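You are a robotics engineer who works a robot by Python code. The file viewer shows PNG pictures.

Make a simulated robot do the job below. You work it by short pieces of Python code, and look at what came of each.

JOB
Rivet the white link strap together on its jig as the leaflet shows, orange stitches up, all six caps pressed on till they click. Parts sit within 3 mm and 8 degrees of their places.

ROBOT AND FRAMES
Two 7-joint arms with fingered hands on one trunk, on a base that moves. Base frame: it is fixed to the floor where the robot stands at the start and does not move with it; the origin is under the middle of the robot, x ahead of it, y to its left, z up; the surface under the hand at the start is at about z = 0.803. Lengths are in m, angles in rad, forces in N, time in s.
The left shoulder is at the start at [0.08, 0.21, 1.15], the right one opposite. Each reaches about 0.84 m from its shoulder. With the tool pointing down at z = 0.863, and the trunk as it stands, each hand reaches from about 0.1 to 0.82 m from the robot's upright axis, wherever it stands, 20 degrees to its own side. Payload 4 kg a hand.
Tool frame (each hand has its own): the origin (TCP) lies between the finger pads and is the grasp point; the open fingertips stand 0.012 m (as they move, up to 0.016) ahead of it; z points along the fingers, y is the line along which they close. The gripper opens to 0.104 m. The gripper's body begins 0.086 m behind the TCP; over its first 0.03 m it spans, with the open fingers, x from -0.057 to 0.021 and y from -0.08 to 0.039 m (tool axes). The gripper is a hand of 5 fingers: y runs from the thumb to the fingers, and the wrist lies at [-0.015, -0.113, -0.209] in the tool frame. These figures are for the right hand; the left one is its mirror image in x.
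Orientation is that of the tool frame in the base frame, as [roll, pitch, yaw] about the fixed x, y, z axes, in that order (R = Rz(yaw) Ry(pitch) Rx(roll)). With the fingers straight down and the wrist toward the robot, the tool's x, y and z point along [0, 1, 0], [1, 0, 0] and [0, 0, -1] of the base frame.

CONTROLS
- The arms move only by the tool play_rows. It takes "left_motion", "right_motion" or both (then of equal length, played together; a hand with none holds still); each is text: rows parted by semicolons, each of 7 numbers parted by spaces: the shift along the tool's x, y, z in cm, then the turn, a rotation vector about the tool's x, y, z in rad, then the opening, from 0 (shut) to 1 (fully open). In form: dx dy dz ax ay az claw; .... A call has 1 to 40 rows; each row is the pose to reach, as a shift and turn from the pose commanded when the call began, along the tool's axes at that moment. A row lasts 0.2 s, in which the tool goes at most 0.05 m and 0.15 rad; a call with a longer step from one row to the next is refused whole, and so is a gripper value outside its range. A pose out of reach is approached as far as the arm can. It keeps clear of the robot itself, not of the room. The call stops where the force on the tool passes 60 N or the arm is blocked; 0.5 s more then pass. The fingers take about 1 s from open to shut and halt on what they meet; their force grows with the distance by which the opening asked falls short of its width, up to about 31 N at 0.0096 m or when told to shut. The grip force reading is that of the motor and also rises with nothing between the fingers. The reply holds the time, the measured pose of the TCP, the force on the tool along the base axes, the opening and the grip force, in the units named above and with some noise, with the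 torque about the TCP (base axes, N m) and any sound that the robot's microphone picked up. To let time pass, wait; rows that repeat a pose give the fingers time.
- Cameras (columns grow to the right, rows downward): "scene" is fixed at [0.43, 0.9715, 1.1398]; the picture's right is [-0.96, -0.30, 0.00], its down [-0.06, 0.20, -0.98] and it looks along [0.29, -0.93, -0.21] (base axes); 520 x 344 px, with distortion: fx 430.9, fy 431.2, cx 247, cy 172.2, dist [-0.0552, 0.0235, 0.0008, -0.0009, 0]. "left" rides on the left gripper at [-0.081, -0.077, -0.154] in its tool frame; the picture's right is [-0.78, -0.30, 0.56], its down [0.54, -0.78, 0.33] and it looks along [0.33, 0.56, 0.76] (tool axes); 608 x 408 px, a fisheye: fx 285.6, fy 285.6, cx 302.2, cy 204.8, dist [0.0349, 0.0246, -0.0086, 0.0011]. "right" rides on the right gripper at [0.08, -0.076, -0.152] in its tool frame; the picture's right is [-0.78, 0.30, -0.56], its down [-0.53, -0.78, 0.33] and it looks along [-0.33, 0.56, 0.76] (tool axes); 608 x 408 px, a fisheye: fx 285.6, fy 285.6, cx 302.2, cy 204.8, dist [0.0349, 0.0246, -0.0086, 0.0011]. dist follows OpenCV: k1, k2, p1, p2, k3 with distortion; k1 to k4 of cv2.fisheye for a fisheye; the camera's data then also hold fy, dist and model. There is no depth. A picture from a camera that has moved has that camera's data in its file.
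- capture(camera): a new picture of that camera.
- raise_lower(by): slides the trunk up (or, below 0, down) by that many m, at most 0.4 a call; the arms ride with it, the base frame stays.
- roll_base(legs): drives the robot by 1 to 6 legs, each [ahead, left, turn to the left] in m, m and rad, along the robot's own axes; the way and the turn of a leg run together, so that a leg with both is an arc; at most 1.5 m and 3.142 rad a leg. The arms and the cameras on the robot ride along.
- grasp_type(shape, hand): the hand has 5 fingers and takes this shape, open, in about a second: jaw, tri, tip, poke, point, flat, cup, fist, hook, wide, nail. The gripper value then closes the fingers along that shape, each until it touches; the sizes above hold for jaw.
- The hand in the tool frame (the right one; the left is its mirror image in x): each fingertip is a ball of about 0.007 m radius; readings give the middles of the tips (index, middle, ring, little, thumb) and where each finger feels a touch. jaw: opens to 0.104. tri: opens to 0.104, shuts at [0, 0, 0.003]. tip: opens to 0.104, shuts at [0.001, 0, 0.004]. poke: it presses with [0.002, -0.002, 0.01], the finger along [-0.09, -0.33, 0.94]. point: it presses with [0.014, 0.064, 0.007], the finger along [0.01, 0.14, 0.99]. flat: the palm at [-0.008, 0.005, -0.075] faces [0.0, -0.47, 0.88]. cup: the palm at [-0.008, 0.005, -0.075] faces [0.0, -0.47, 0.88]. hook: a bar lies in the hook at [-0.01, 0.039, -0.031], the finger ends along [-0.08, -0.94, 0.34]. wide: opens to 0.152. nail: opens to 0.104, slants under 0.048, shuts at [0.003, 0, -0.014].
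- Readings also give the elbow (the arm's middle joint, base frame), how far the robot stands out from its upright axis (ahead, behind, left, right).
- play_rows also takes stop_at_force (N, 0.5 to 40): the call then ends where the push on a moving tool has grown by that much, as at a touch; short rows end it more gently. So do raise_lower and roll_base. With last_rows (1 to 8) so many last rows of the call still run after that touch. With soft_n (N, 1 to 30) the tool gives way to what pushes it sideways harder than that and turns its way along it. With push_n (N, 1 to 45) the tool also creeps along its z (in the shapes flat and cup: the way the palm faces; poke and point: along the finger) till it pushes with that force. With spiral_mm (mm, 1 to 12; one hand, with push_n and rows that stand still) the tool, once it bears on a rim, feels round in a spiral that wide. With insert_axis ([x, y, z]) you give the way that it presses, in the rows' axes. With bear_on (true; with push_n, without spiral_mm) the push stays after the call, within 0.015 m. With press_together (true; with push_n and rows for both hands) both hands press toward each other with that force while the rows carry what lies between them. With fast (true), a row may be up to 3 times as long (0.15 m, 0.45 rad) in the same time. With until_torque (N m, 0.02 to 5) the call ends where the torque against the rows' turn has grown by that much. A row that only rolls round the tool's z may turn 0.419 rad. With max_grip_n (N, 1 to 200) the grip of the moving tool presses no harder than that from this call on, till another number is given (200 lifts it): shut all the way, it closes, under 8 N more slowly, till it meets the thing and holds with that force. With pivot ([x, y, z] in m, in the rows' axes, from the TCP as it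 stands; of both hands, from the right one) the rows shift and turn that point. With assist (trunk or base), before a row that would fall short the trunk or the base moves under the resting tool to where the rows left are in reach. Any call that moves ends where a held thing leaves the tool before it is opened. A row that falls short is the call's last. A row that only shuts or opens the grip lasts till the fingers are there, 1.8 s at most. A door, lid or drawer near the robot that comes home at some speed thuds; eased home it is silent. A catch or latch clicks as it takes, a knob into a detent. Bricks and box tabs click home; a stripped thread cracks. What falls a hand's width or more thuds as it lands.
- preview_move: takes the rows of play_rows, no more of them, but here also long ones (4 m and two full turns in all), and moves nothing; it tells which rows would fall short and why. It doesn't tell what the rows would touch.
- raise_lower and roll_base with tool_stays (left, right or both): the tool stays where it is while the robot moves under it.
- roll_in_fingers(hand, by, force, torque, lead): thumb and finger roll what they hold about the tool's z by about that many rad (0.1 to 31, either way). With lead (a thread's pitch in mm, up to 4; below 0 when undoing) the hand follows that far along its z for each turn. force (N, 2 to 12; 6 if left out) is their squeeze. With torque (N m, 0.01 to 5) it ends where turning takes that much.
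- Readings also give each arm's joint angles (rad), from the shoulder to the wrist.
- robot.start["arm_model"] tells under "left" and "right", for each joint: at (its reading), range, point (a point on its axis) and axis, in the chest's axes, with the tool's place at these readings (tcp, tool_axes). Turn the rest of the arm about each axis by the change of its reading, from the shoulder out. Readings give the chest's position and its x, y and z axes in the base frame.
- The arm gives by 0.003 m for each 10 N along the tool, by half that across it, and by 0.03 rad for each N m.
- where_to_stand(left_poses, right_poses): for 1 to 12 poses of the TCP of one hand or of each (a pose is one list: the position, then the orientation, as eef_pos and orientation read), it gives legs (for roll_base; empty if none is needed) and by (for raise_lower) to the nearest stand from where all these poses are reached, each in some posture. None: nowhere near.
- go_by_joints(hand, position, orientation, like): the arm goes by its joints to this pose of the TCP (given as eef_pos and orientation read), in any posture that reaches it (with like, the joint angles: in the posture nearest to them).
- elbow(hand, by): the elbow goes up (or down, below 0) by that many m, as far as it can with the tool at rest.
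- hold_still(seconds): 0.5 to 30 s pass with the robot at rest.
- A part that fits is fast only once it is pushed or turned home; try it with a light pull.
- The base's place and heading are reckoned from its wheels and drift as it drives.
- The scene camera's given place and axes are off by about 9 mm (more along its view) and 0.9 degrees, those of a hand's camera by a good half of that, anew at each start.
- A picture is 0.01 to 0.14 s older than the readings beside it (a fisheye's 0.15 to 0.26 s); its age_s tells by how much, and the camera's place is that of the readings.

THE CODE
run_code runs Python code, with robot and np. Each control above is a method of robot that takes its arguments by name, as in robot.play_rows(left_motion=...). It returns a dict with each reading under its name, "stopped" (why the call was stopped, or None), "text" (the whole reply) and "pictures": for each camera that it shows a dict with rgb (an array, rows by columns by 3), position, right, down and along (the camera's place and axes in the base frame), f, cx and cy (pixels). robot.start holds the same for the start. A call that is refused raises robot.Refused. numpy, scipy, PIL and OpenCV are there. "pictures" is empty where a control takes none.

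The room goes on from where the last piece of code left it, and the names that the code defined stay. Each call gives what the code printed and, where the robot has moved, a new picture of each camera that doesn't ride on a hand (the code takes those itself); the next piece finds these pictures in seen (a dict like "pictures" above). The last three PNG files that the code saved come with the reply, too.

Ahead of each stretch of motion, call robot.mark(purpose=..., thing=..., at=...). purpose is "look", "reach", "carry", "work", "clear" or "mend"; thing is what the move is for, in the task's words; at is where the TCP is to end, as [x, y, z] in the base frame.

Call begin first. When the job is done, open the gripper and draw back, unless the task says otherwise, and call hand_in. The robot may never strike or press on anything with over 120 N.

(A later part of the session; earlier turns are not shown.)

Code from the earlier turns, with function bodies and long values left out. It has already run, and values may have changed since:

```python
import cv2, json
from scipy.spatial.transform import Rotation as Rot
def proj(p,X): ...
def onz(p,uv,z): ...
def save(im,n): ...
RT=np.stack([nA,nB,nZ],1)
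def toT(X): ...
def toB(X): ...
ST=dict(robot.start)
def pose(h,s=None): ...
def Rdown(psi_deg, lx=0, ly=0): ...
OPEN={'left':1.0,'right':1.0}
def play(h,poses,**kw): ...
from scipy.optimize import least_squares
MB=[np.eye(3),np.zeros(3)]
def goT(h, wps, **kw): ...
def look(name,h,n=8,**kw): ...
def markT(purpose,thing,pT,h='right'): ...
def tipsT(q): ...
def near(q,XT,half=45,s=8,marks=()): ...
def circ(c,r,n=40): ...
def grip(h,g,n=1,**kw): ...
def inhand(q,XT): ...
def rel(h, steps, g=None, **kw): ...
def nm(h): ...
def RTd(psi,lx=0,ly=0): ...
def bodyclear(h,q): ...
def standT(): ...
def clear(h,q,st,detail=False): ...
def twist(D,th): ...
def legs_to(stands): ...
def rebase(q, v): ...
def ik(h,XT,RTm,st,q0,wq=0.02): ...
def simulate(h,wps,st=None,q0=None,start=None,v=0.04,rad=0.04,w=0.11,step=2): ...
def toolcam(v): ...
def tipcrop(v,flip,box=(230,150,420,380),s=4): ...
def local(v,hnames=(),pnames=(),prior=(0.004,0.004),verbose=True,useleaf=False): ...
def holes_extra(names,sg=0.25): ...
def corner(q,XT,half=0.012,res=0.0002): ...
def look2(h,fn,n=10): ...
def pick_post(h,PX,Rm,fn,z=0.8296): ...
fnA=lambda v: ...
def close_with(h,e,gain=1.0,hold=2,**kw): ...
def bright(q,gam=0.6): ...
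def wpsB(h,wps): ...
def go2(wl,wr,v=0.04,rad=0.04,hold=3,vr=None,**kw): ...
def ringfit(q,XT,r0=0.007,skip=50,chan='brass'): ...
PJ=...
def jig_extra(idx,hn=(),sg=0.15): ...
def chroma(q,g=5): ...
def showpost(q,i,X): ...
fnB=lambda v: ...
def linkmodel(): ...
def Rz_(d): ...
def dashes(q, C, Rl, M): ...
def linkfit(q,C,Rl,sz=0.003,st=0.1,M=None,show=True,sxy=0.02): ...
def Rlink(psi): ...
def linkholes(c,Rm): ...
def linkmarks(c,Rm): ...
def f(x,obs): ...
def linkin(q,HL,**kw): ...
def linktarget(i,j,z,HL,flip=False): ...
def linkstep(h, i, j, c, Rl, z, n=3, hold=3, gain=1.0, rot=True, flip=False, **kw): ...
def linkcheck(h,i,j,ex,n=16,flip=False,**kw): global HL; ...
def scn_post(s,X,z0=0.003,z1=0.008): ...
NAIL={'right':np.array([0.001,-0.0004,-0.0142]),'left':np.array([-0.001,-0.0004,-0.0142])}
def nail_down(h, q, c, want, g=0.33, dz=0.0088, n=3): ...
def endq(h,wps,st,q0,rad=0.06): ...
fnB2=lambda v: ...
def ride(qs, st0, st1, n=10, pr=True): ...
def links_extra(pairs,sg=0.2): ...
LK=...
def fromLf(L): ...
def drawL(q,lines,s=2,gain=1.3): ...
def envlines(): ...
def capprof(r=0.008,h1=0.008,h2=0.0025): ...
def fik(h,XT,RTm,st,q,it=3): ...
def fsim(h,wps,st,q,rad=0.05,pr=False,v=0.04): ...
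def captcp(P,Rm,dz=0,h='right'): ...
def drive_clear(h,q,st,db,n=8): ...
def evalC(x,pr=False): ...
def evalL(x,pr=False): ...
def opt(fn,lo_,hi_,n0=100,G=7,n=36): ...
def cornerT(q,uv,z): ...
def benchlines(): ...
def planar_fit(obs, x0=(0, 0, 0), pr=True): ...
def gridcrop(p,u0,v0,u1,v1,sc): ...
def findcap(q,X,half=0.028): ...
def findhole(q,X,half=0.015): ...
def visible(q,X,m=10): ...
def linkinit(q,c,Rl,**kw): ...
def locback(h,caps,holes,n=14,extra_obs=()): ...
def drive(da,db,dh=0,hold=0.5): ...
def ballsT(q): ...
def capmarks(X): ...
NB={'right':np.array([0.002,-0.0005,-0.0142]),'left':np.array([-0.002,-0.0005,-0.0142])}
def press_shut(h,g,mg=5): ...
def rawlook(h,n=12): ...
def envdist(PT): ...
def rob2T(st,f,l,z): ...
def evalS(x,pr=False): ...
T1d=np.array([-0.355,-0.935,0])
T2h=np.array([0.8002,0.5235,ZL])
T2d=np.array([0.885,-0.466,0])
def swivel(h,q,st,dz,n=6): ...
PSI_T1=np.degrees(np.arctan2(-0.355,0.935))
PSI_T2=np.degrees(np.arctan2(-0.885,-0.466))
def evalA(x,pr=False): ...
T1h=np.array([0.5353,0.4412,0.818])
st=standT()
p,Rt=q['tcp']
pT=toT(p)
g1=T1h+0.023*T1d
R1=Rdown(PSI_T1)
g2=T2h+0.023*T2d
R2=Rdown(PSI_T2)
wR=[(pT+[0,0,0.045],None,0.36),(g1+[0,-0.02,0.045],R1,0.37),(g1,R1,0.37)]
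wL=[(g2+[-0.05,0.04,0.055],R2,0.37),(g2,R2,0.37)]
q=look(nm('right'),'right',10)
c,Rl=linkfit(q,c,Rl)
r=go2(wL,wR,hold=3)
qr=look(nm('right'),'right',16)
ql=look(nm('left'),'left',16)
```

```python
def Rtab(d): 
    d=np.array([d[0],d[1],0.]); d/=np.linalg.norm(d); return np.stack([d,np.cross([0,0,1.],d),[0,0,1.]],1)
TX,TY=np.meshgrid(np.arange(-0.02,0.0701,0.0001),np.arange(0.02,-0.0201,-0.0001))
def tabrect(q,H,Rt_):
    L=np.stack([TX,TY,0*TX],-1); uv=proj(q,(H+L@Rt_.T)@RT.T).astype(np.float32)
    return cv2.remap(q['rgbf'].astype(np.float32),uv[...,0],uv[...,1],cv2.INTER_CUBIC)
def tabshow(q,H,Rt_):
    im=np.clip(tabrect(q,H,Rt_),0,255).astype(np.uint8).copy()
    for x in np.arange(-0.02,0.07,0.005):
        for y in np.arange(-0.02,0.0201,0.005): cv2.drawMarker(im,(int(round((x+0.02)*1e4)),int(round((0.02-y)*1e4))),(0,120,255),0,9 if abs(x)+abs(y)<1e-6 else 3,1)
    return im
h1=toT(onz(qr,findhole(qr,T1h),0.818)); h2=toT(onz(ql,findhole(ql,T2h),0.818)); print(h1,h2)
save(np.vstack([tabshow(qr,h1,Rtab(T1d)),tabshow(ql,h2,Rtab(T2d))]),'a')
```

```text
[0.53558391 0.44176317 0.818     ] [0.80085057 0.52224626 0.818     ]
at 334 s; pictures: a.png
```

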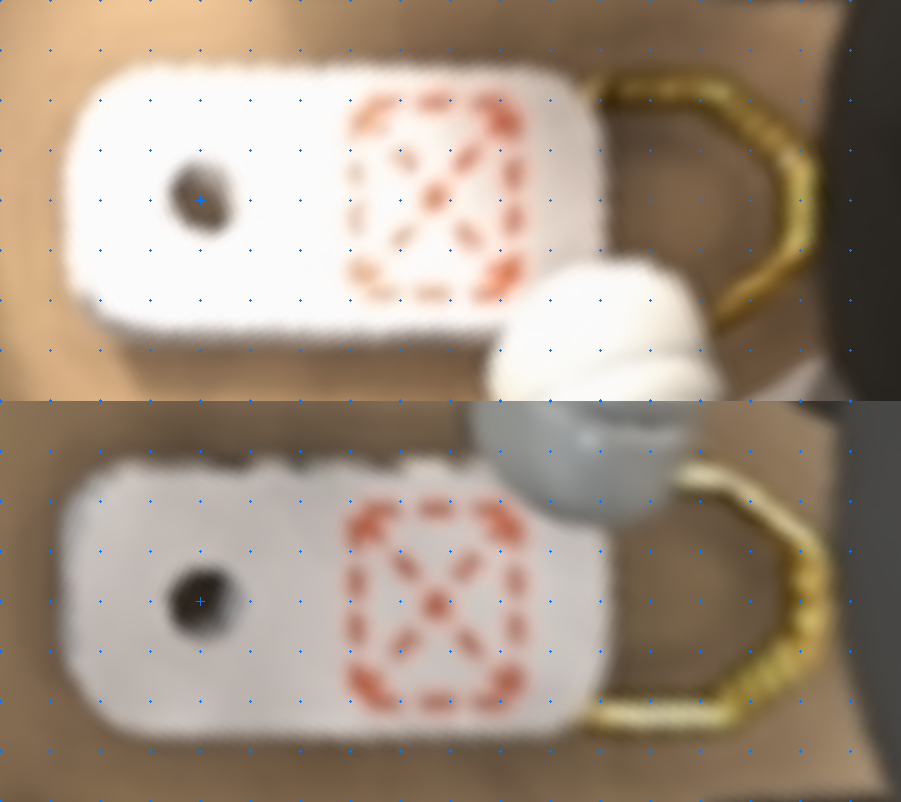

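```python
XC=0.0234
TM=np.array([[XC,0],[XC,0.0096],[XC,-0.0096]]+[[XC+sx*0.0079,sy*0.0024] for sx in(-1,1) for sy in(-1,1)]+[[XC+sx*0.00315,sy*0.0038] for sx in(-1,1) for sy in(-1,1)]+[[XC+sx*0.0069,sy*0.0080] for sx in(-1,1) for sy in(-1,1)])
def tabpts(q,H,Rm,hole_=True):
    f=q['rgbf'].astype(np.float32); P=[];U=[];S=[]
    for k,m in enumerate(TM):
        rr=0.0030 if k>=11 else 0.0022; n=int(rr*1e4); i,j=np.meshgrid(np.arange(-n,n+1),np.arange(-n,n+1)); rad=np.hypot(i,j)*1e-4; c=np.r_[m,0]; ok=True
        for it in range(4):
            L=c+np.stack([i*1e-4,j*1e-4,0*i],-1); uv=proj(q,(H+L@Rm.T)@RT.T).astype(np.float32); im=cv2.remap(f,uv[...,0],uv[...,1],cv2.INTER_CUBIC)
            g=(im[...,1]+im[...,2])/2; red=(im[...,0]-g)/(im[...,0]+2); ins=rad<rr; pk=red[rad<0.6*rr].max(); bg=np.percentile(red[ins],15)
            if pk-bg<0.05 or bg>0.25: ok=False;break
            w=np.clip(red-bg-0.35*(pk-bg),0,None)*ins*np.clip((rr-rad)/0.0005,0,1); c=(L*w[...,None]).sum((0,1))/w.sum()
        if not ok or np.linalg.norm(c[:2]-m)>0.0022: continue
        if im[...,0][ins].min()<0.62*np.percentile(im[...,0][ins],85): continue
        P.append(np.r_[m,0]); U.append(proj(q,toB(H+Rm@c))); S.append(0.2 if k>=11 else 0.13)
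    if hole_:
        n=55; i,j=np.meshgrid(np.arange(-n,n+1),np.arange(-n,n+1)); c=np.zeros(3)
        for it in range(3):
            L=c+np.stack([i*1e-4,j*1e-4,0*i],-1); uv=proj(q,(H+L@Rm.T)@RT.T).astype(np.float32); im=cv2.remap(f,uv[...,0],uv[...,1],cv2.INTER_CUBIC); rad=np.hypot(i,j)*1e-4
            ref=np.median(im[(rad>0.0047)&(rad<0.0055)],0); d=np.abs(im/ref-1).max(2); w=np.clip((d-0.10)/0.15,0,1)*(rad<0.005)
            if w.sum()<500: break
            c=(L*w[...,None]).sum((0,1))/w.sum()
        if 2200<w.sum()<5200: P.append(np.zeros(3)); U.append(proj(q,toB(H+Rm@c))); S.append(0.3)
    return np.array(P).reshape(-1,3),np.array(U).reshape(-1,2),np.array(S)
def tabfit(q,H,Rm,sz=0.002,st=0.1,hole_=True,show=True,sy=None):
    C0=H+Rm[:,0]*XC; R0_=Rm.copy(); x=np.zeros(6)
    def T(x): R_=Rot.from_rotvec(x[3:]).as_matrix()@R0_; return C0+x[:3]-R_[:,0]*XC,R_
    for it in range(4):
        P,U,S=tabpts(q,*T(x),hole_)
        if len(P)<4: print('few points',len(P)); return None
        def f(x):
            c,R_=T(x); return np.r_[((proj(q,(c+P@R_.T)@RT.T)-U)/S[:,None]).ravel(),x[:2]/0.02,x[2]/sz,R0_[:,1]@x[3:]/st,R0_[:,0]@x[3:]/min(st,0.05),x[5]/0.5]
        s=least_squares(f,x,loss='soft_l1',f_scale=1.5,x_scale=[.001]*3+[.03]*3); x=s.x
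    c,R_=T(x); e=np.linalg.norm(proj(q,(c+P@R_.T)@RT.T)-U,axis=1); sd=np.sqrt(np.diag(np.linalg.inv(s.jac.T@s.jac)))
    if show: print('tab n=%d med %.2f px hole'%(len(P),np.median(e)),c.round(4),'mid z %.4f'%(c+R_[:,0]*XC)[2],'ring heading %.2f'%np.degrees(np.arctan2(R_[1,0],R_[0,0])),'slope to ring %.1f across %.1f'%(np.degrees(np.arcsin(R_[2,0])),np.degrees(np.arcsin(R_[2,1]))),'sd',(sd[:3]*1000).round(2),np.degrees(sd[3:]).round(1),'hole res',e[-1].round(2) if not P[-1].any() else None)
    return c,R_
def tabmarks(H,Rm):
    out=np.array([[x,y,0] for x in np.arange(-0.007,0.034,0.002) for y in(-0.0133,0.0133)]+[[x,y,0] for x in(-0.0135,0.0407) for y in np.arange(-0.006,0.0061,0.002)])
    return [H+np.c_[TM,np.zeros(len(TM))]@Rm.T,H+circ(np.zeros(3),0.0034,20)@Rm.T,H+out@Rm.T]
for q_,h_,d_ in [(qr,h1,T1d),(ql,h2,T2d)]:
    tabfit(q_,h_,Rtab(d_),sz=0.01,st=0.3); H_,R_=tabfit(q_,h_,Rtab(d_),sz=1e-5,st=1e-4)
    P,U,S=tabpts(q_,H_,R_); print((np.array([R_.T@(toT(onz(q_,u,0.818))-H_) for u in U])[:,:2]*1000).round(1).tolist())
    print('mid in hand',(inhand(q_,H_+XC*R_[:,0])*1000).round(1),'axis',(q_['tcp'][1].T@RT@R_[:,0]).round(3))
H1,RT1=tabfit(qr,h1,Rtab(T1d),sz=1e-5,st=1e-4); H2,RT2=tabfit(ql,h2,Rtab(T2d),sz=1e-5,st=1e-4)
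save(np.hstack([near(qr,T1h+0.02*T1d,half=60,s=6,marks=tabmarks(H1,RT1)),near(ql,T2h+0.02*T2d,half=60,s=6,marks=tabmarks(H2,RT2))]),'a')
```

```text
tab n=16 med 0.21 px hole [0.5364 0.4404 0.8159] mid z 0.8162 ring heading -111.04 slope to ring 0.7 across 1.0 sd [0.27 0.56 0.94] [0.8 0.8 0.3] hole res 0.31
tab n=16 med 0.22 px hole [0.5359 0.4415 0.818 ] mid z 0.8180 ring heading -111.02 slope to ring 0.0 across 0.0 sd [0.04 0.04 0.01] [0.  0.  0.3] hole res 0.37
[[23.4, 0.0], [23.5, 9.5], [23.1, -9.7], [15.5, -2.1], [15.4, 2.3], [31.2, -2.2], [31.2, 2.3], [20.2, -3.9], [20.4, 3.7], [26.7, -3.9], [26.6, 3.9], [16.6, -8.1], [17.1, 8.3], [30.3, -7.9], [30.0, 7.9], [-0.0, -0.3]]
mid in hand [ 0.9  0.2 11.6] axis [-1.    -0.007  0.002]
tab n=16 med 0.16 px hole [0.8008 0.5218 0.8181] mid z 0.8181 ring heading -27.76 slope to ring 0.0 across -0.8 sd [0.2  0.54 0.86] [0.7 0.7 0.3] hole res 0.33
tab n=16 med 0.16 px hole [0.8008 0.5217 0.818 ] mid z 0.8180 ring heading -27.62 slope to ring 0.0 across -0.0 sd [0.03 0.04 0.01] [0.  0.  0.3] hole res 0.41
[[23.4, -0.0], [23.4, 9.6], [23.6, -9.7], [15.4, -2.3], [15.4, 2.3], [31.4, -2.3], [31.3, 2.3], [20.2, -3.8], [20.3, 3.8], [26.6, -3.8], [26.4, 3.8], [16.6, -8.2], [16.6, 8.1], [30.2, -8.1], [30.0, 8.2], [0.0, 0.3]]
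mid in hand [ 1.   0.1 12.4] axis [ 1.     0.001 -0.001]
tab n=16 med 0.22 px hole [0.5359 0.4415 0.818 ] mid z 0.8180 ring heading -111.02 slope to ring 0.0 across 0.0 sd [0.04 0.04 0.01] [0.  0.  0.3] hole res 0.37
tab n=16 med 0.16 px hole [0.8008 0.5217 0.818 ] mid z 0.8180 ring heading -27.62 slope to ring 0.0 across -0.0 sd [0.03 0.04 0.01] [0.  0.  0.3] hole res 0.41
crop origin 224 191 scale 6
crop origin 259 203 scale 6
at 334 s; pictures: a.png
```

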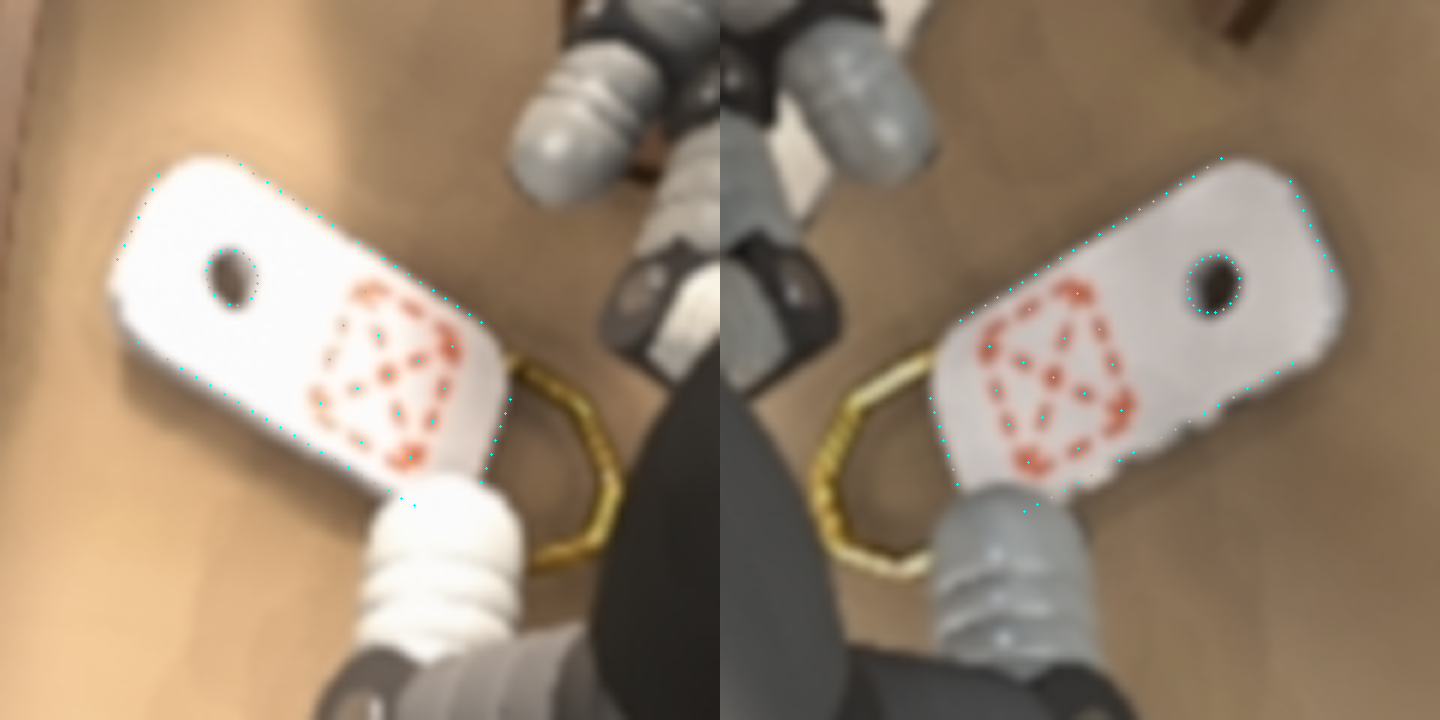

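```python
GX=0.0215
c1=H1+GX*RT1[:,0]
markT('reach','ring tab',[c1[0],c1[1],0.808])
r=nail_down('right',qr,c1,(-0.0003,-0.0005),g=0.33,dz=0.009)
qr=look(nm('right'),'right',12); H1,RT1=tabfit(qr,H1,RT1,sz=1e-4,st=1e-3)
print('in hand',(inhand(qr,H1+GX*RT1[:,0])*1000).round(1),tipsT(qr).round(4))
save(near(qr,H1+0.02*T1d,half=60,s=7,marks=tabmarks(H1,RT1)),'a')
```

```text
shift mm [  1.7   2.6 -20.6]
  > right joints allow a turn about the tool's z of: [0.524, -4.014]
right T [0.4802 0.4019 0.8066] F [-0.6, 0.6, 0.5] gap 0.0348 grip 0.0 q [-0.237, 0.855, -1.414, 1.667, 0.208, -1.709, 1.454] t 334.6 chest z 1.1503
  > left_mean force: [-0.15, -0.11, 0.17]
  > right_mean force: [0.01, -0.25, 1.01]
  > right_touch: [[0.0054, 0.0204, -0.007], -, -, -, -]
  > right joints allow a turn about the tool's z of: [0.524, -4.014]
right T [0.481  0.4024 0.8046] F [0.3, -1.9, 3.4] gap 0.0355 grip 0.1 q [-0.237, 0.85, -1.417, 1.662, 0.199, -1.702, 1.456] t 335.6 chest z 1.1504
[[0.0021, 0.0241, -0.0137], [0.0007, -0.0247, -0.0151]]
loc n=102 med 0.11 px; tcp T [0.5286 0.422  0.8062] vs reading mm [1.7 0.2 0.1] rot mrad [-1.1  0.6 -0.2] sd mm 0.15
tab n=15 med 0.23 px hole [0.5358 0.4415 0.818 ] mid z 0.8180 ring heading -110.67 slope to ring 0.0 across 0.0 sd [0.05 0.08 0.1 ] [0.1 0.1 0.3] hole res 0.28
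in hand [ -0.7  -0.1 -11.8] [[0.5519 0.4155 0.8199]
 [0.5057 0.4314 0.8214]]
crop origin 246 186 scale 7
at 336 s; pictures: scene, a.png
```

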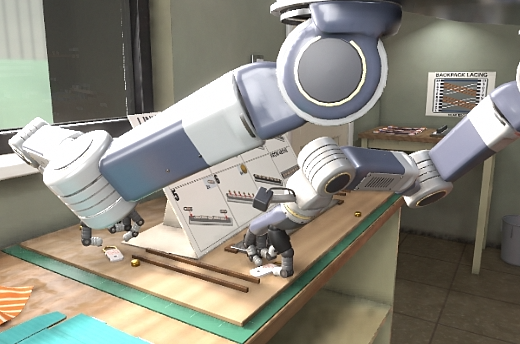

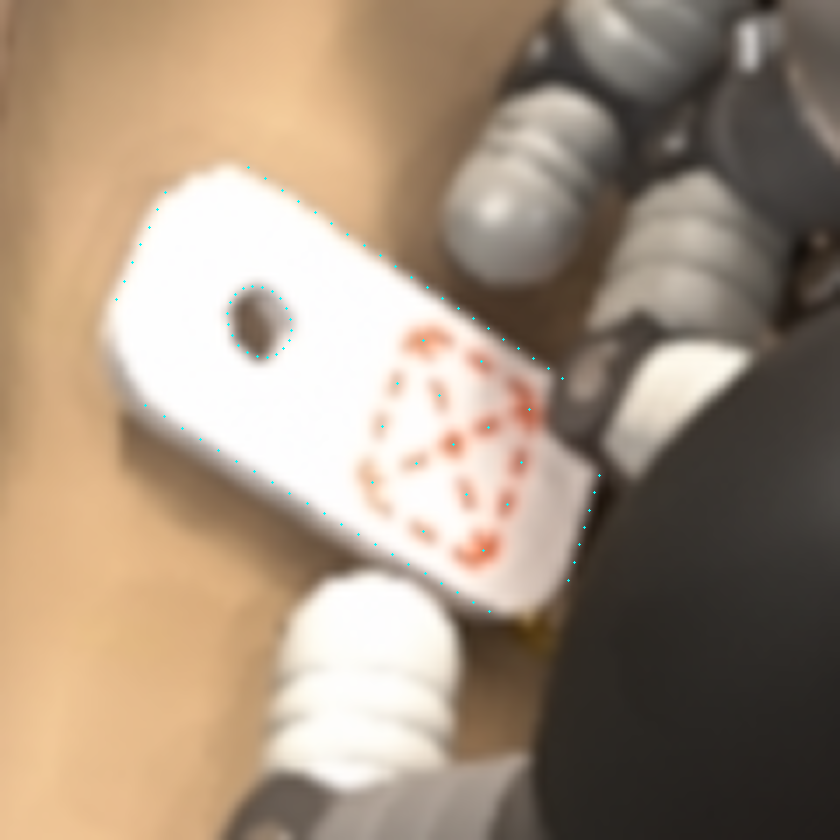

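```python
r=grip('right',0,n=2,push_n=3,max_grip_n=5)
markT('carry','ring tab',np.r_[PJ[5][:2],0.86]+[0,-0.0215,0])
r=rel('right',[(0,0,0.004),(0,0,0.011),(0,0,0.019),(0,0,0.027),(0,0,0.032),(0,0,0.032),(0,0,0.032)])
qr=look(nm('right'),'right',16)
p,Rt=qr['tcp']; mid=toT(p+Rt@np.array([-0.0008-0.002,-0.001,-0.0102])); 
rr=tabfit(qr,mid-XC*RT1[:,0],RT1,sz=0.002,st=0.2)
save(near(qr,mid,half=60,s=7,marks=tabmarks(*rr) if rr else ()),'a')
```

```text
> left_mean force: [-0.14, -0.15, 0.33]
  > right_mean force: [0.7, -0.25, 3.85]
  > right_touch: [[0.0011, 0.013, -0.0082], -, -, -, [-0.0003, -0.0147, -0.01]]
  > right joints allow a turn about the tool's z of: [0.524, -4.014]
right T [0.4804 0.4027 0.8048] F [0.0, 0.6, 4.3] gap 0.022 grip 5.4 q [-0.236, 0.85, -1.417, 1.663, 0.201, -1.702, 1.454] t 336.9 chest z 1.1504
[[0.0031, 0.0178, -0.0137], [0.0025, -0.0187, -0.0149]]
  > left_mean force: [0.24, 0.01, -0.21]
  > right_mean force: [-0.08, 0.13, -0.03]
  > right_touch: [[-0.0009, 0.0123, -0.007], -, -, -, [-0.0013, -0.013, -0.0075]]
  > right joints allow a turn about the tool's z of: [1.571, -4.189]
right T [0.48   0.4022 0.8368] F [0.5, 0.2, -0.3] gap 0.0211 grip 5.4 q [-0.262, 0.895, -1.351, 1.707, 0.243, -1.782, 1.426] t 338.5 chest z 1.1503
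loc n=107 med 0.11 px; tcp T [0.5277 0.4224 0.8375] vs reading mm [ 1.8  0.7 -0.8] rot mrad [-2.6  2.3 -1.7] sd mm 0.14
tab n=15 med 0.19 px hole [0.5342 0.4422 0.8451] mid z 0.8482 ring heading -109.73 slope to ring 7.4 across -0.3 sd [0.26 0.57 0.81] [0.8 0.8 0.4] hole res 0.3
crop origin 248 190 scale 7
at 339 s; pictures: scene, a.png
```

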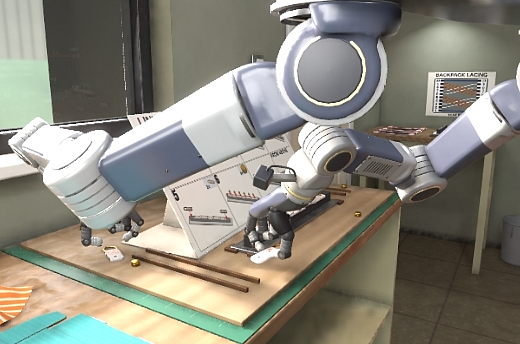

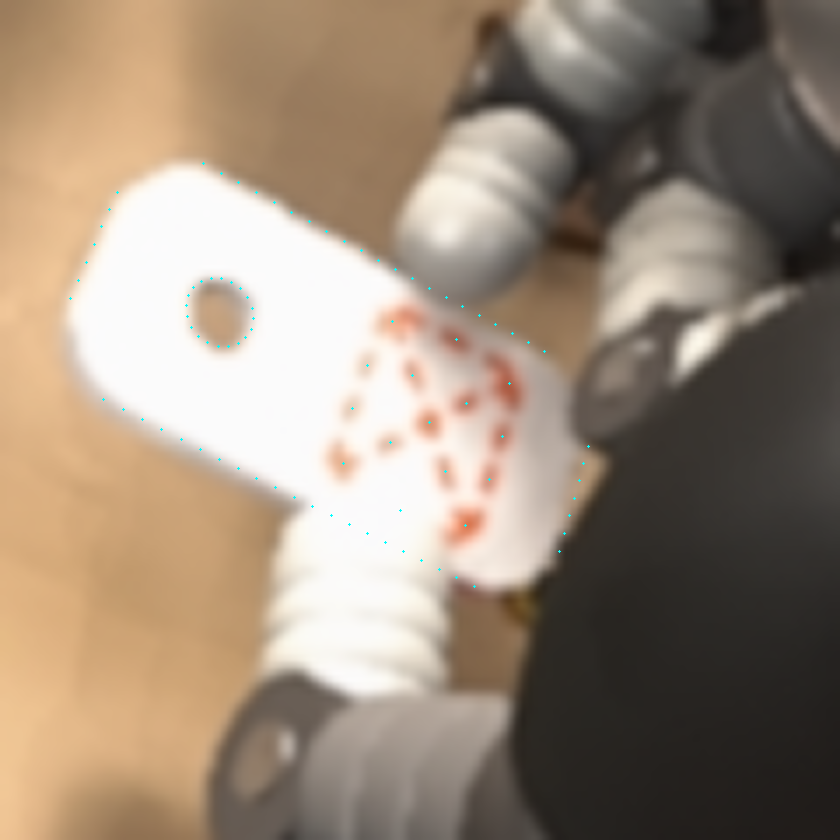

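```python
HT={}
def tabin(q,h,**kw):
    p,Rt=q['tcp']; rr=tabfit(q,toT(p+Rt@HT[h][0]),RT.T@Rt@HT[h][1],**kw)
    if rr is None: return None
    HT[h]=(inhand(q,rr[0]),Rt.T@RT@rr[1]); print('in hand: hole',(HT[h][0]*1000).round(1),'mid',(inhand(q,rr[0]+XC*rr[1][:,0])*1000).round(1),'axis',HT[h][1][:,0].round(3)); return rr
def tabtarget(h,P,head,z,slope=0):
    Rg=Rz_(head)@Rot.from_euler('y',-slope,degrees=True).as_matrix(); Rm=RT@Rg@HT[h][1].T; return np.r_[P[:2],z]-toT(Rm@HT[h][0]),Rm
def tabstep(h,P,head,H,Rl,z,n=4,hold=3,slope=0,**kw):
    Rg=Rz_(head)@Rot.from_euler('y',-slope,degrees=True).as_matrix(); w=Rot.from_matrix(Rg@Rl.T).as_rotvec(); dd=np.r_[P[:2],z]-H
    p0,R0=pose(h); Mb=MB[0].T@RT; cb=p0+R0@HT[h][0]; ps=[]
    for f in list(np.arange(1,n+1)/n)+[1]*hold:
        fl=min(1,f*1.6); dR=Rot.from_rotvec(Mb@w*fl).as_matrix(); ps.append((cb+Mb@(dd*[fl,fl,f])+dR@(p0-cb),dR@R0,OPEN[h]))
    return play(h,ps,**kw)
def tabcheck(h,P,**kw):
    q=look(nm(h),h,16); H,Rl=tabin(q,h,**kw); print('hole minus post mm',((H-P)*1000).round(2))
    save(near(q,H+0.015*Rl[:,0],half=60,s=8,marks=tabmarks(H,Rl)+[np.r_[P[:2],0.856]]),'a'); return q,H,Rl
HT['right']=(inhand(qr,rr[0]),qr['tcp'][1].T@RT@rr[1]); tabin(qr,'right',sz=0.0007,st=0.1)
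t,Rm=tabtarget('right',PJ[5],-91.3,0.868,slope=2); print(t)
pT=toT(qr['tcp'][0]); st=standT()
w=[(pT+[0.005,-0.04,0.04],None,None),(t+[-0.03,0.04,0.025],Rm,None),(t,Rm,None)]
print(fsim('right',w,st,np.array(ST['right_joint angles']),pr=3)[1:])
markT('carry','ring tab',t)
r=goT('right',w,hold=3)
q,H,Rl=tabcheck('right',PJ[5],sz=0.001,st=0.1)
```

```text
tab n=15 med 0.19 px hole [0.5342 0.4423 0.8452] mid z 0.8482 ring heading -109.74 slope to ring 7.5 across -0.3 sd [0.18 0.39 0.55] [0.7 0.8 0.4] hole res 0.3
in hand: hole [20.9 -1.  -7.7] mid [ -2.3  -0.7 -10.7] axis [-0.992  0.014 -0.129]
[ 0.59586742 -0.00337972  0.85839199]
0 [0.527 0.416 0.846] e 0.0000 body 0.040 0.109 hand8-panel (table 0.054) [-0.24  0.9  -1.35  1.72  0.25 -1.79  1.41] elb [0.33 0.17 0.96]
3 [0.538 0.327 0.878] e 0.0000 body 0.069 0.121 hand8-panel (table 0.086) [ 0.09  0.93 -1.33  1.87  0.36 -1.71  1.16] elb [0.29 0.1  0.97]
6 [0.549 0.209 0.88 ] e 0.0000 body 0.100 0.120 hand8-panel (table 0.089) [ 0.51  0.93 -1.31  1.86  0.58 -1.44  0.74] elb [0.21 0.04 0.97]
9 [0.561 0.091 0.882] e 0.0000 body 0.117 0.119 hand8-panel (table 0.091) [ 0.72  1.   -1.22  1.62  0.92 -1.25  0.24] elb [0.17 0.02 0.99]
12 [0.592 0.002 0.862] e 0.0000 body 0.117 0.087 hand8-panel (table 0.070) [ 0.66  1.08 -1.14  1.22  1.13 -1.13 -0.14] elb [0.19 0.01 1.  ]
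13 [ 0.596 -0.003  0.858] e 0.0000 body 0.116 0.082 hand8-panel (table 0.066) [ 0.65  1.08 -1.14  1.18  1.14 -1.11 -0.17] elb [0.19 0.01 1.  ]
(np.float64(0.08243056849184864), np.float64(1.9205882710626112e-08), np.float64(0.040464919204611025), np.float64(0.20064706254564402))
  > left_mean force: [-0.31, -0.14, 0.17]
  > right_mean force: [0.43, -0.28, -0.34]
  > right_touch: [[-0.0005, 0.0117, -0.0087], -, -, -, [0.0001, -0.0145, -0.0078]]
  > right joints allow a turn about the tool's z of: [2.443, -1.047]
right T [ 0.543  -0.0257  0.8573] F [-0.2, 0.1, 0.5] gap 0.0205 grip 4.9 q [0.654, 1.075, -1.126, 1.204, 1.122, -1.121, -0.148] t 342.2 chest z 1.1495
loc n=40 med 0.05 px; tcp T [ 0.5971 -0.0017  0.8584] vs reading mm [ 3.5  3.9 -0.4] rot mrad [ 0.4 -0.2 -1.2] sd mm 0.16
tab n=15 med 0.17 px hole [0.5982 0.0189 0.8656] mid z 0.8681 ring heading -94.85 slope to ring 6.0 across 0.3 sd [0.36 0.31 0.69] [0.8 0.8 0.4] hole res 0.41
in hand: hole [21.2  0.1 -5.3] mid [-1.8 -0.8 -9.9] axis [-0.98  -0.037 -0.194]
hole minus post mm [ 2.59  2.22 24.22]
crop origin 236 184 scale 8
at 342 s; pictures: scene, a.png
```

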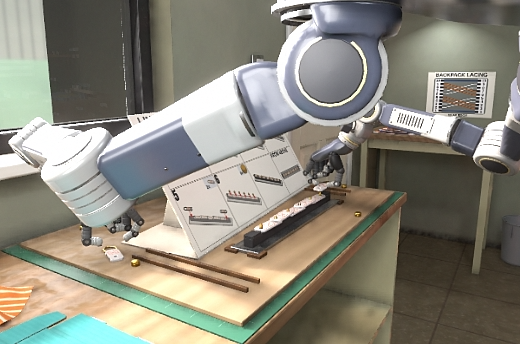

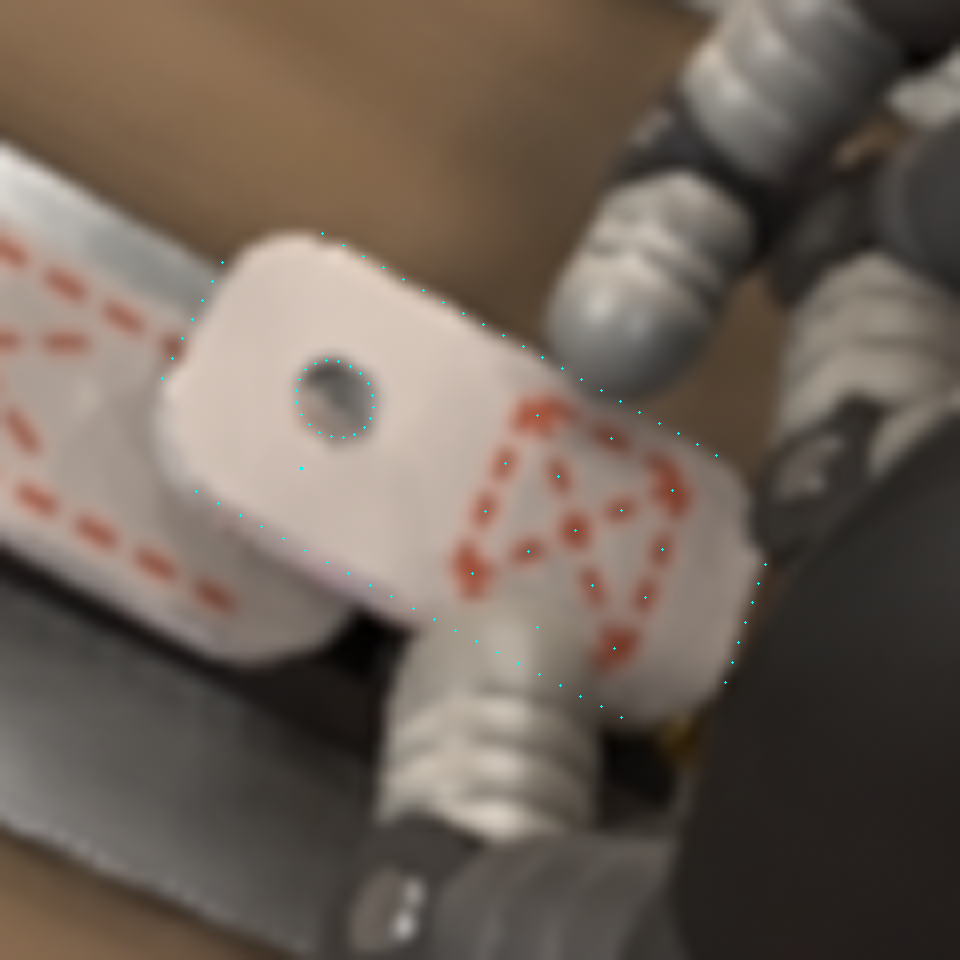

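```python
r=tabstep('right',PJ[5],-91.3,H,Rl,0.8555,n=4,slope=1,stop_at_force=4); print(r['stopped'])
q,H,Rl=tabcheck('right',PJ[5],sz=0.001,st=0.1)
```

```text
> left_mean force: [-0.34, -0.19, -0.13]
  > right_mean force: [0.17, -0.28, 0.45]
  > right_touch: [[-0.0002, 0.0121, -0.0076], -, -, -, [0.0001, -0.0138, -0.0067]]
  > right joints allow a turn about the tool's z of: [2.443, -0.873]
right T [ 0.5405 -0.026   0.8441] F [0.4, 0.4, 0.2] gap 0.0205 grip 4.8 q [0.635, 1.063, -1.077, 1.087, 1.255, -1.147, -0.316] t 343.8 chest z 1.1495
None
loc n=41 med 0.06 px; tcp T [ 0.5939 -0.0034  0.8457] vs reading mm [2.7 2.4 0.1] rot mrad [0.5 2.2 0.2] sd mm 0.15
tab n=14 med 0.23 px hole [0.594  0.0158 0.8579] mid z 0.8541 ring heading -91.46 slope to ring -9.3 across -1.3 sd [0.4  0.25 0.78] [0.6 0.7 0.3] hole res 0.25
in hand: hole [21.1  0.4 -8.6] mid [-2.3 -0.6 -9. ] axis [-0.999 -0.04  -0.018]
hole minus post mm [-1.56 -0.91 16.5 ]
crop origin 237 183 scale 8
at 344 s; pictures: scene, a.png
```

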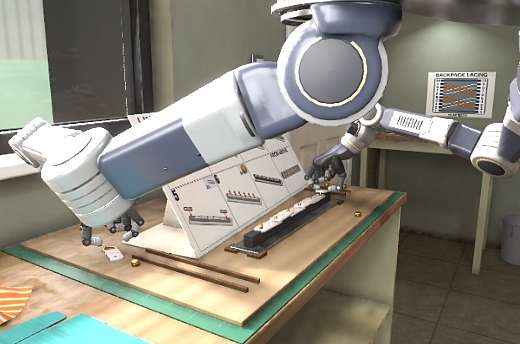

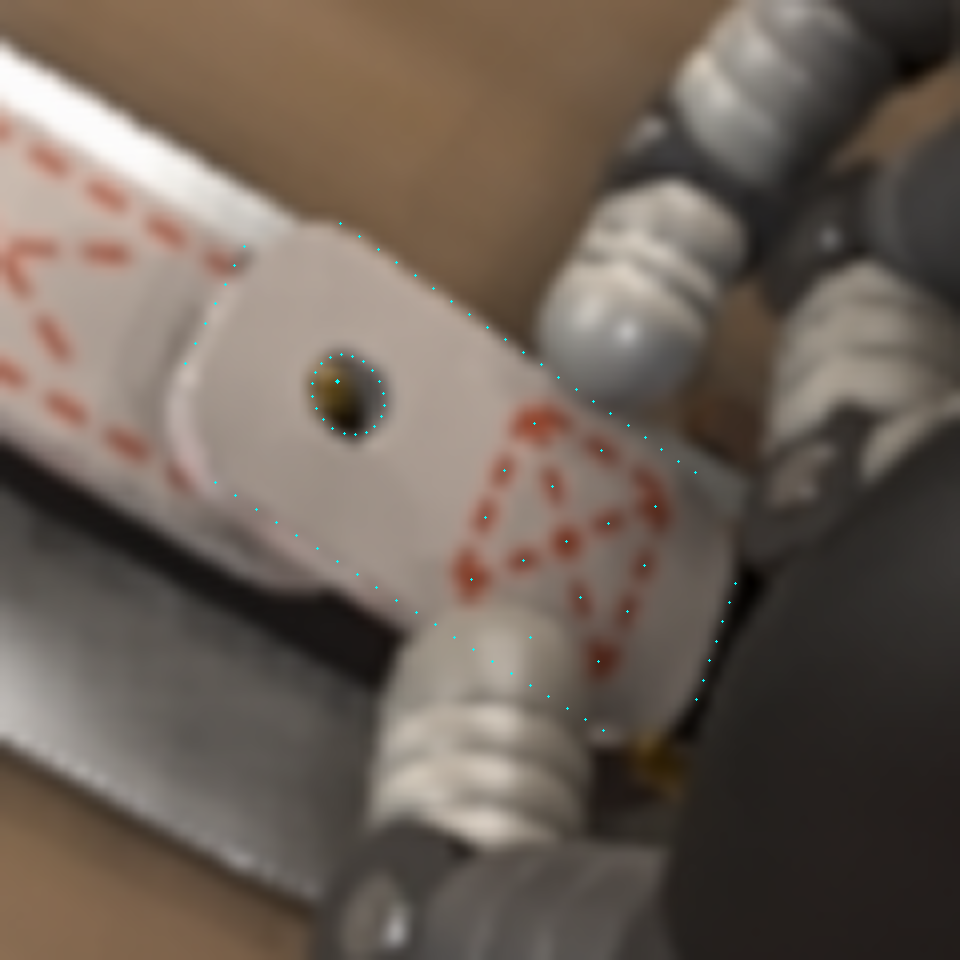

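```python
r=rel('right',[(0.0008,0.0005,0),(0.0014,0.0008,-0.0003),(0.0014,0.0008,-0.0012),(0.0014,0.0008,-0.002),(0.0014,0.0008,-0.002),(0.0014,0.0008,-0.002)],stop_at_force=3); print(r['stopped'])
q,H,Rl=tabcheck('right',PJ[5],sz=0.001,st=0.15)
```

```text
> left_mean force: [-0.14, -0.28, 0.79]
  > right_mean force: [0.7, 0.06, 0.57]
  > right_touch: [[-0.0021, 0.0115, -0.0085], -, -, -, [-0.0015, -0.014, -0.0068]]
  > right joints allow a turn about the tool's z of: [2.443, -0.873]
right T [ 0.5421 -0.0268  0.8423] F [0.0, -0.1, -0.2] gap 0.0205 grip 4.8 q [0.632, 1.061, -1.077, 1.08, 1.253, -1.143, -0.318] t 345.2 chest z 1.1495
None
loc n=40 med 0.05 px; tcp T [ 0.595  -0.0032  0.8439] vs reading mm [2.2 3.4 0.1] rot mrad [0.6 2.5 0.3] sd mm 0.15
tab n=14 med 0.14 px hole [0.5944 0.0153 0.8549] mid z 0.8520 ring heading -89.66 slope to ring -7.0 across -0.2 sd [0.36 0.22 0.7 ] [0.7 0.7 0.3] hole res 0.1
in hand: hole [20.2 -0.3 -7.5] mid [-3.2 -0.6 -8.8] axis [-0.998 -0.009 -0.058]
hole minus post mm [-1.18 -1.4  13.47]
crop origin 238 184 scale 8
at 345 s; pictures: scene, a.png
```

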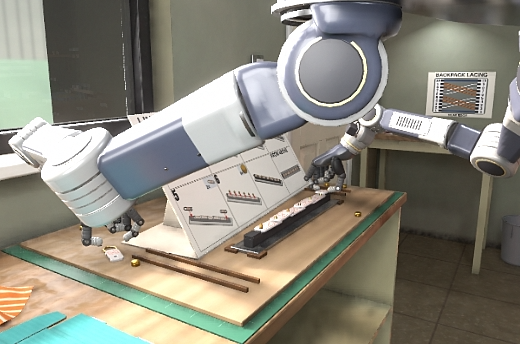

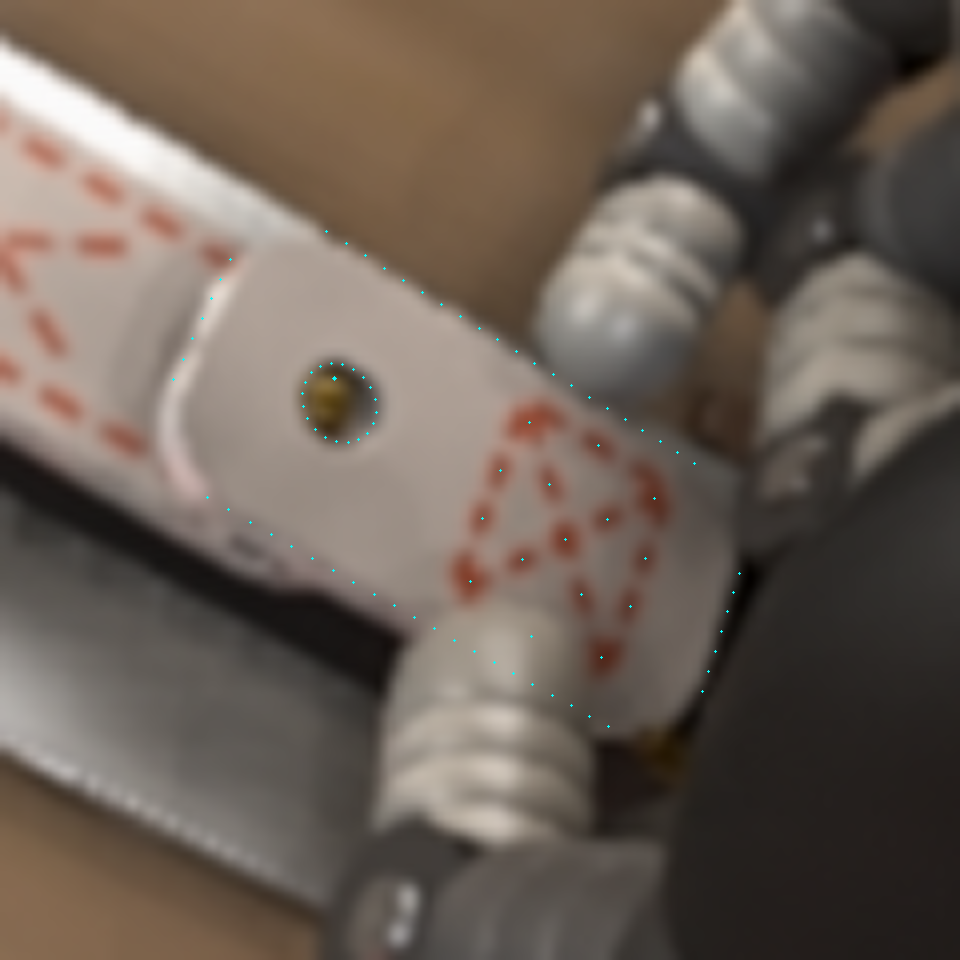

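```python
r=rel('right',[(0.0003,0.0008,-0.0005),(0.0003,0.001,-0.0013),(0.0003,0.001,-0.0022),(0.0003,0.001,-0.0022),(0.0003,0.001,-0.0022)],stop_at_force=3); print(r['stopped'])
q,H,Rl=tabcheck('right',PJ[5],sz=0.001,st=0.15)
```

```text
> left_mean force: [-0.23, -0.55, -0.13]
  > right_mean force: [0.65, 0.21, 0.1]
  > right_touch: [[-0.0016, 0.012, -0.0076], -, -, -, [-0.0009, -0.0143, -0.0063]]
  > right joints allow a turn about the tool's z of: [2.443, -0.873]
right T [ 0.5416 -0.0255  0.8414] F [0.0, 0.4, -0.1] gap 0.0207 grip 4.9 q [0.632, 1.056, -1.079, 1.086, 1.25, -1.14, -0.316] t 346.5 chest z 1.1495
None
loc n=39 med 0.06 px; tcp T [ 0.5951 -0.0016  0.8421] vs reading mm [ 2.8  3.8 -0.8] rot mrad [1.2 1.9 0.3] sd mm 0.15
tab n=13 med 0.21 px hole [0.5946 0.0169 0.851 ] mid z 0.8498 ring heading -89.37 slope to ring -2.8 across 0.2 sd [0.37 0.24 0.74] [0.8 0.8 0.3] hole res None
in hand: hole [19.8 -0.2 -5.4] mid [-3.4 -0.4 -8.4] axis [-0.991 -0.005 -0.131]
hole minus post mm [-1.04  0.21  9.59]
crop origin 237 185 scale 8
at 347 s; pictures: scene, a.png
```

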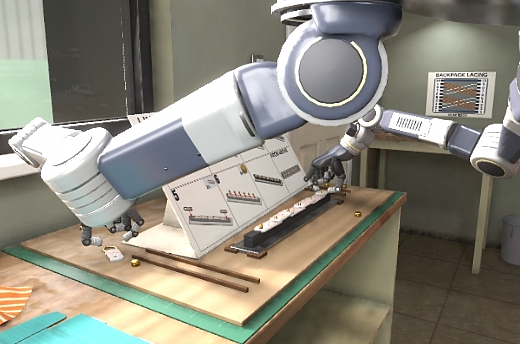

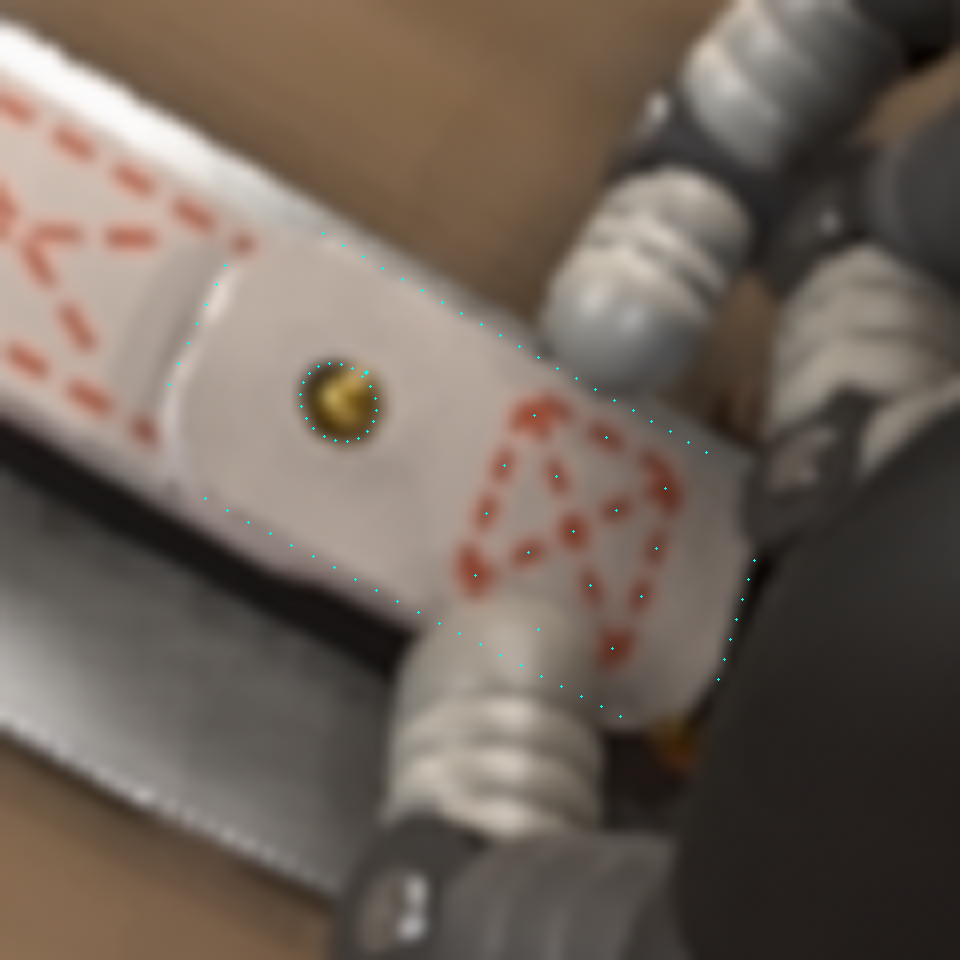

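```python
markT('clear','ring tab',toT(q['tcp'][0])+[0,0,0.04])
r=grip('right',0.36,n=3)
q=look(nm('right'),'right',16); H,Rl=tabfit(q,H,Rl,sz=0.003,st=0.15); tabfit(q,np.r_[H[:2],0.8497],Rtab(Rl[:,0]),sz=1e-4,st=1e-3)
save(near(q,H+0.015*Rl[:,0],half=60,s=8,marks=tabmarks(H,Rl)+[np.r_[PJ[5][:2],0.856]]),'a')
save(cv2.resize(q['rgb'],None,fx=1.6,fy=1.6),'b')
```

```text
> left_mean force: [0.08, -0.01, 0.12]
  > right_mean force: [-0.04, 0.04, -0.02]
  > right joints allow a turn about the tool's z of: [2.443, -0.873]
right T [ 0.5415 -0.0257  0.8412] F [0.4, 0.4, 0.2] gap 0.0372 grip 0.1 q [0.632, 1.056, -1.079, 1.084, 1.25, -1.14, -0.316] t 348.3 chest z 1.1495
[[0.0023, 0.0262, -0.0141], [0.001, -0.0268, -0.0149]]
loc n=39 med 0.05 px; tcp T [ 0.5949 -0.0018  0.8419] vs reading mm [ 2.7  3.8 -0.8] rot mrad [0.3 2.2 0.3] sd mm 0.15
tab n=15 med 0.17 px hole [0.5954 0.0176 0.8492] mid z 0.8492 ring heading -93.20 slope to ring -0.1 across -0.3 sd [0.46 0.3  0.93] [0.8 0.8 0.3] hole res None
tab n=15 med 0.20 px hole [0.5951 0.0178 0.8497] mid z 0.8497 ring heading -93.17 slope to ring -0.0 across -0.0 sd [0.06 0.04 0.1 ] [0.1 0.1 0.3] hole res None
crop origin 236 185 scale 8
at 348 s; pictures: scene, a.png, b.png
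```

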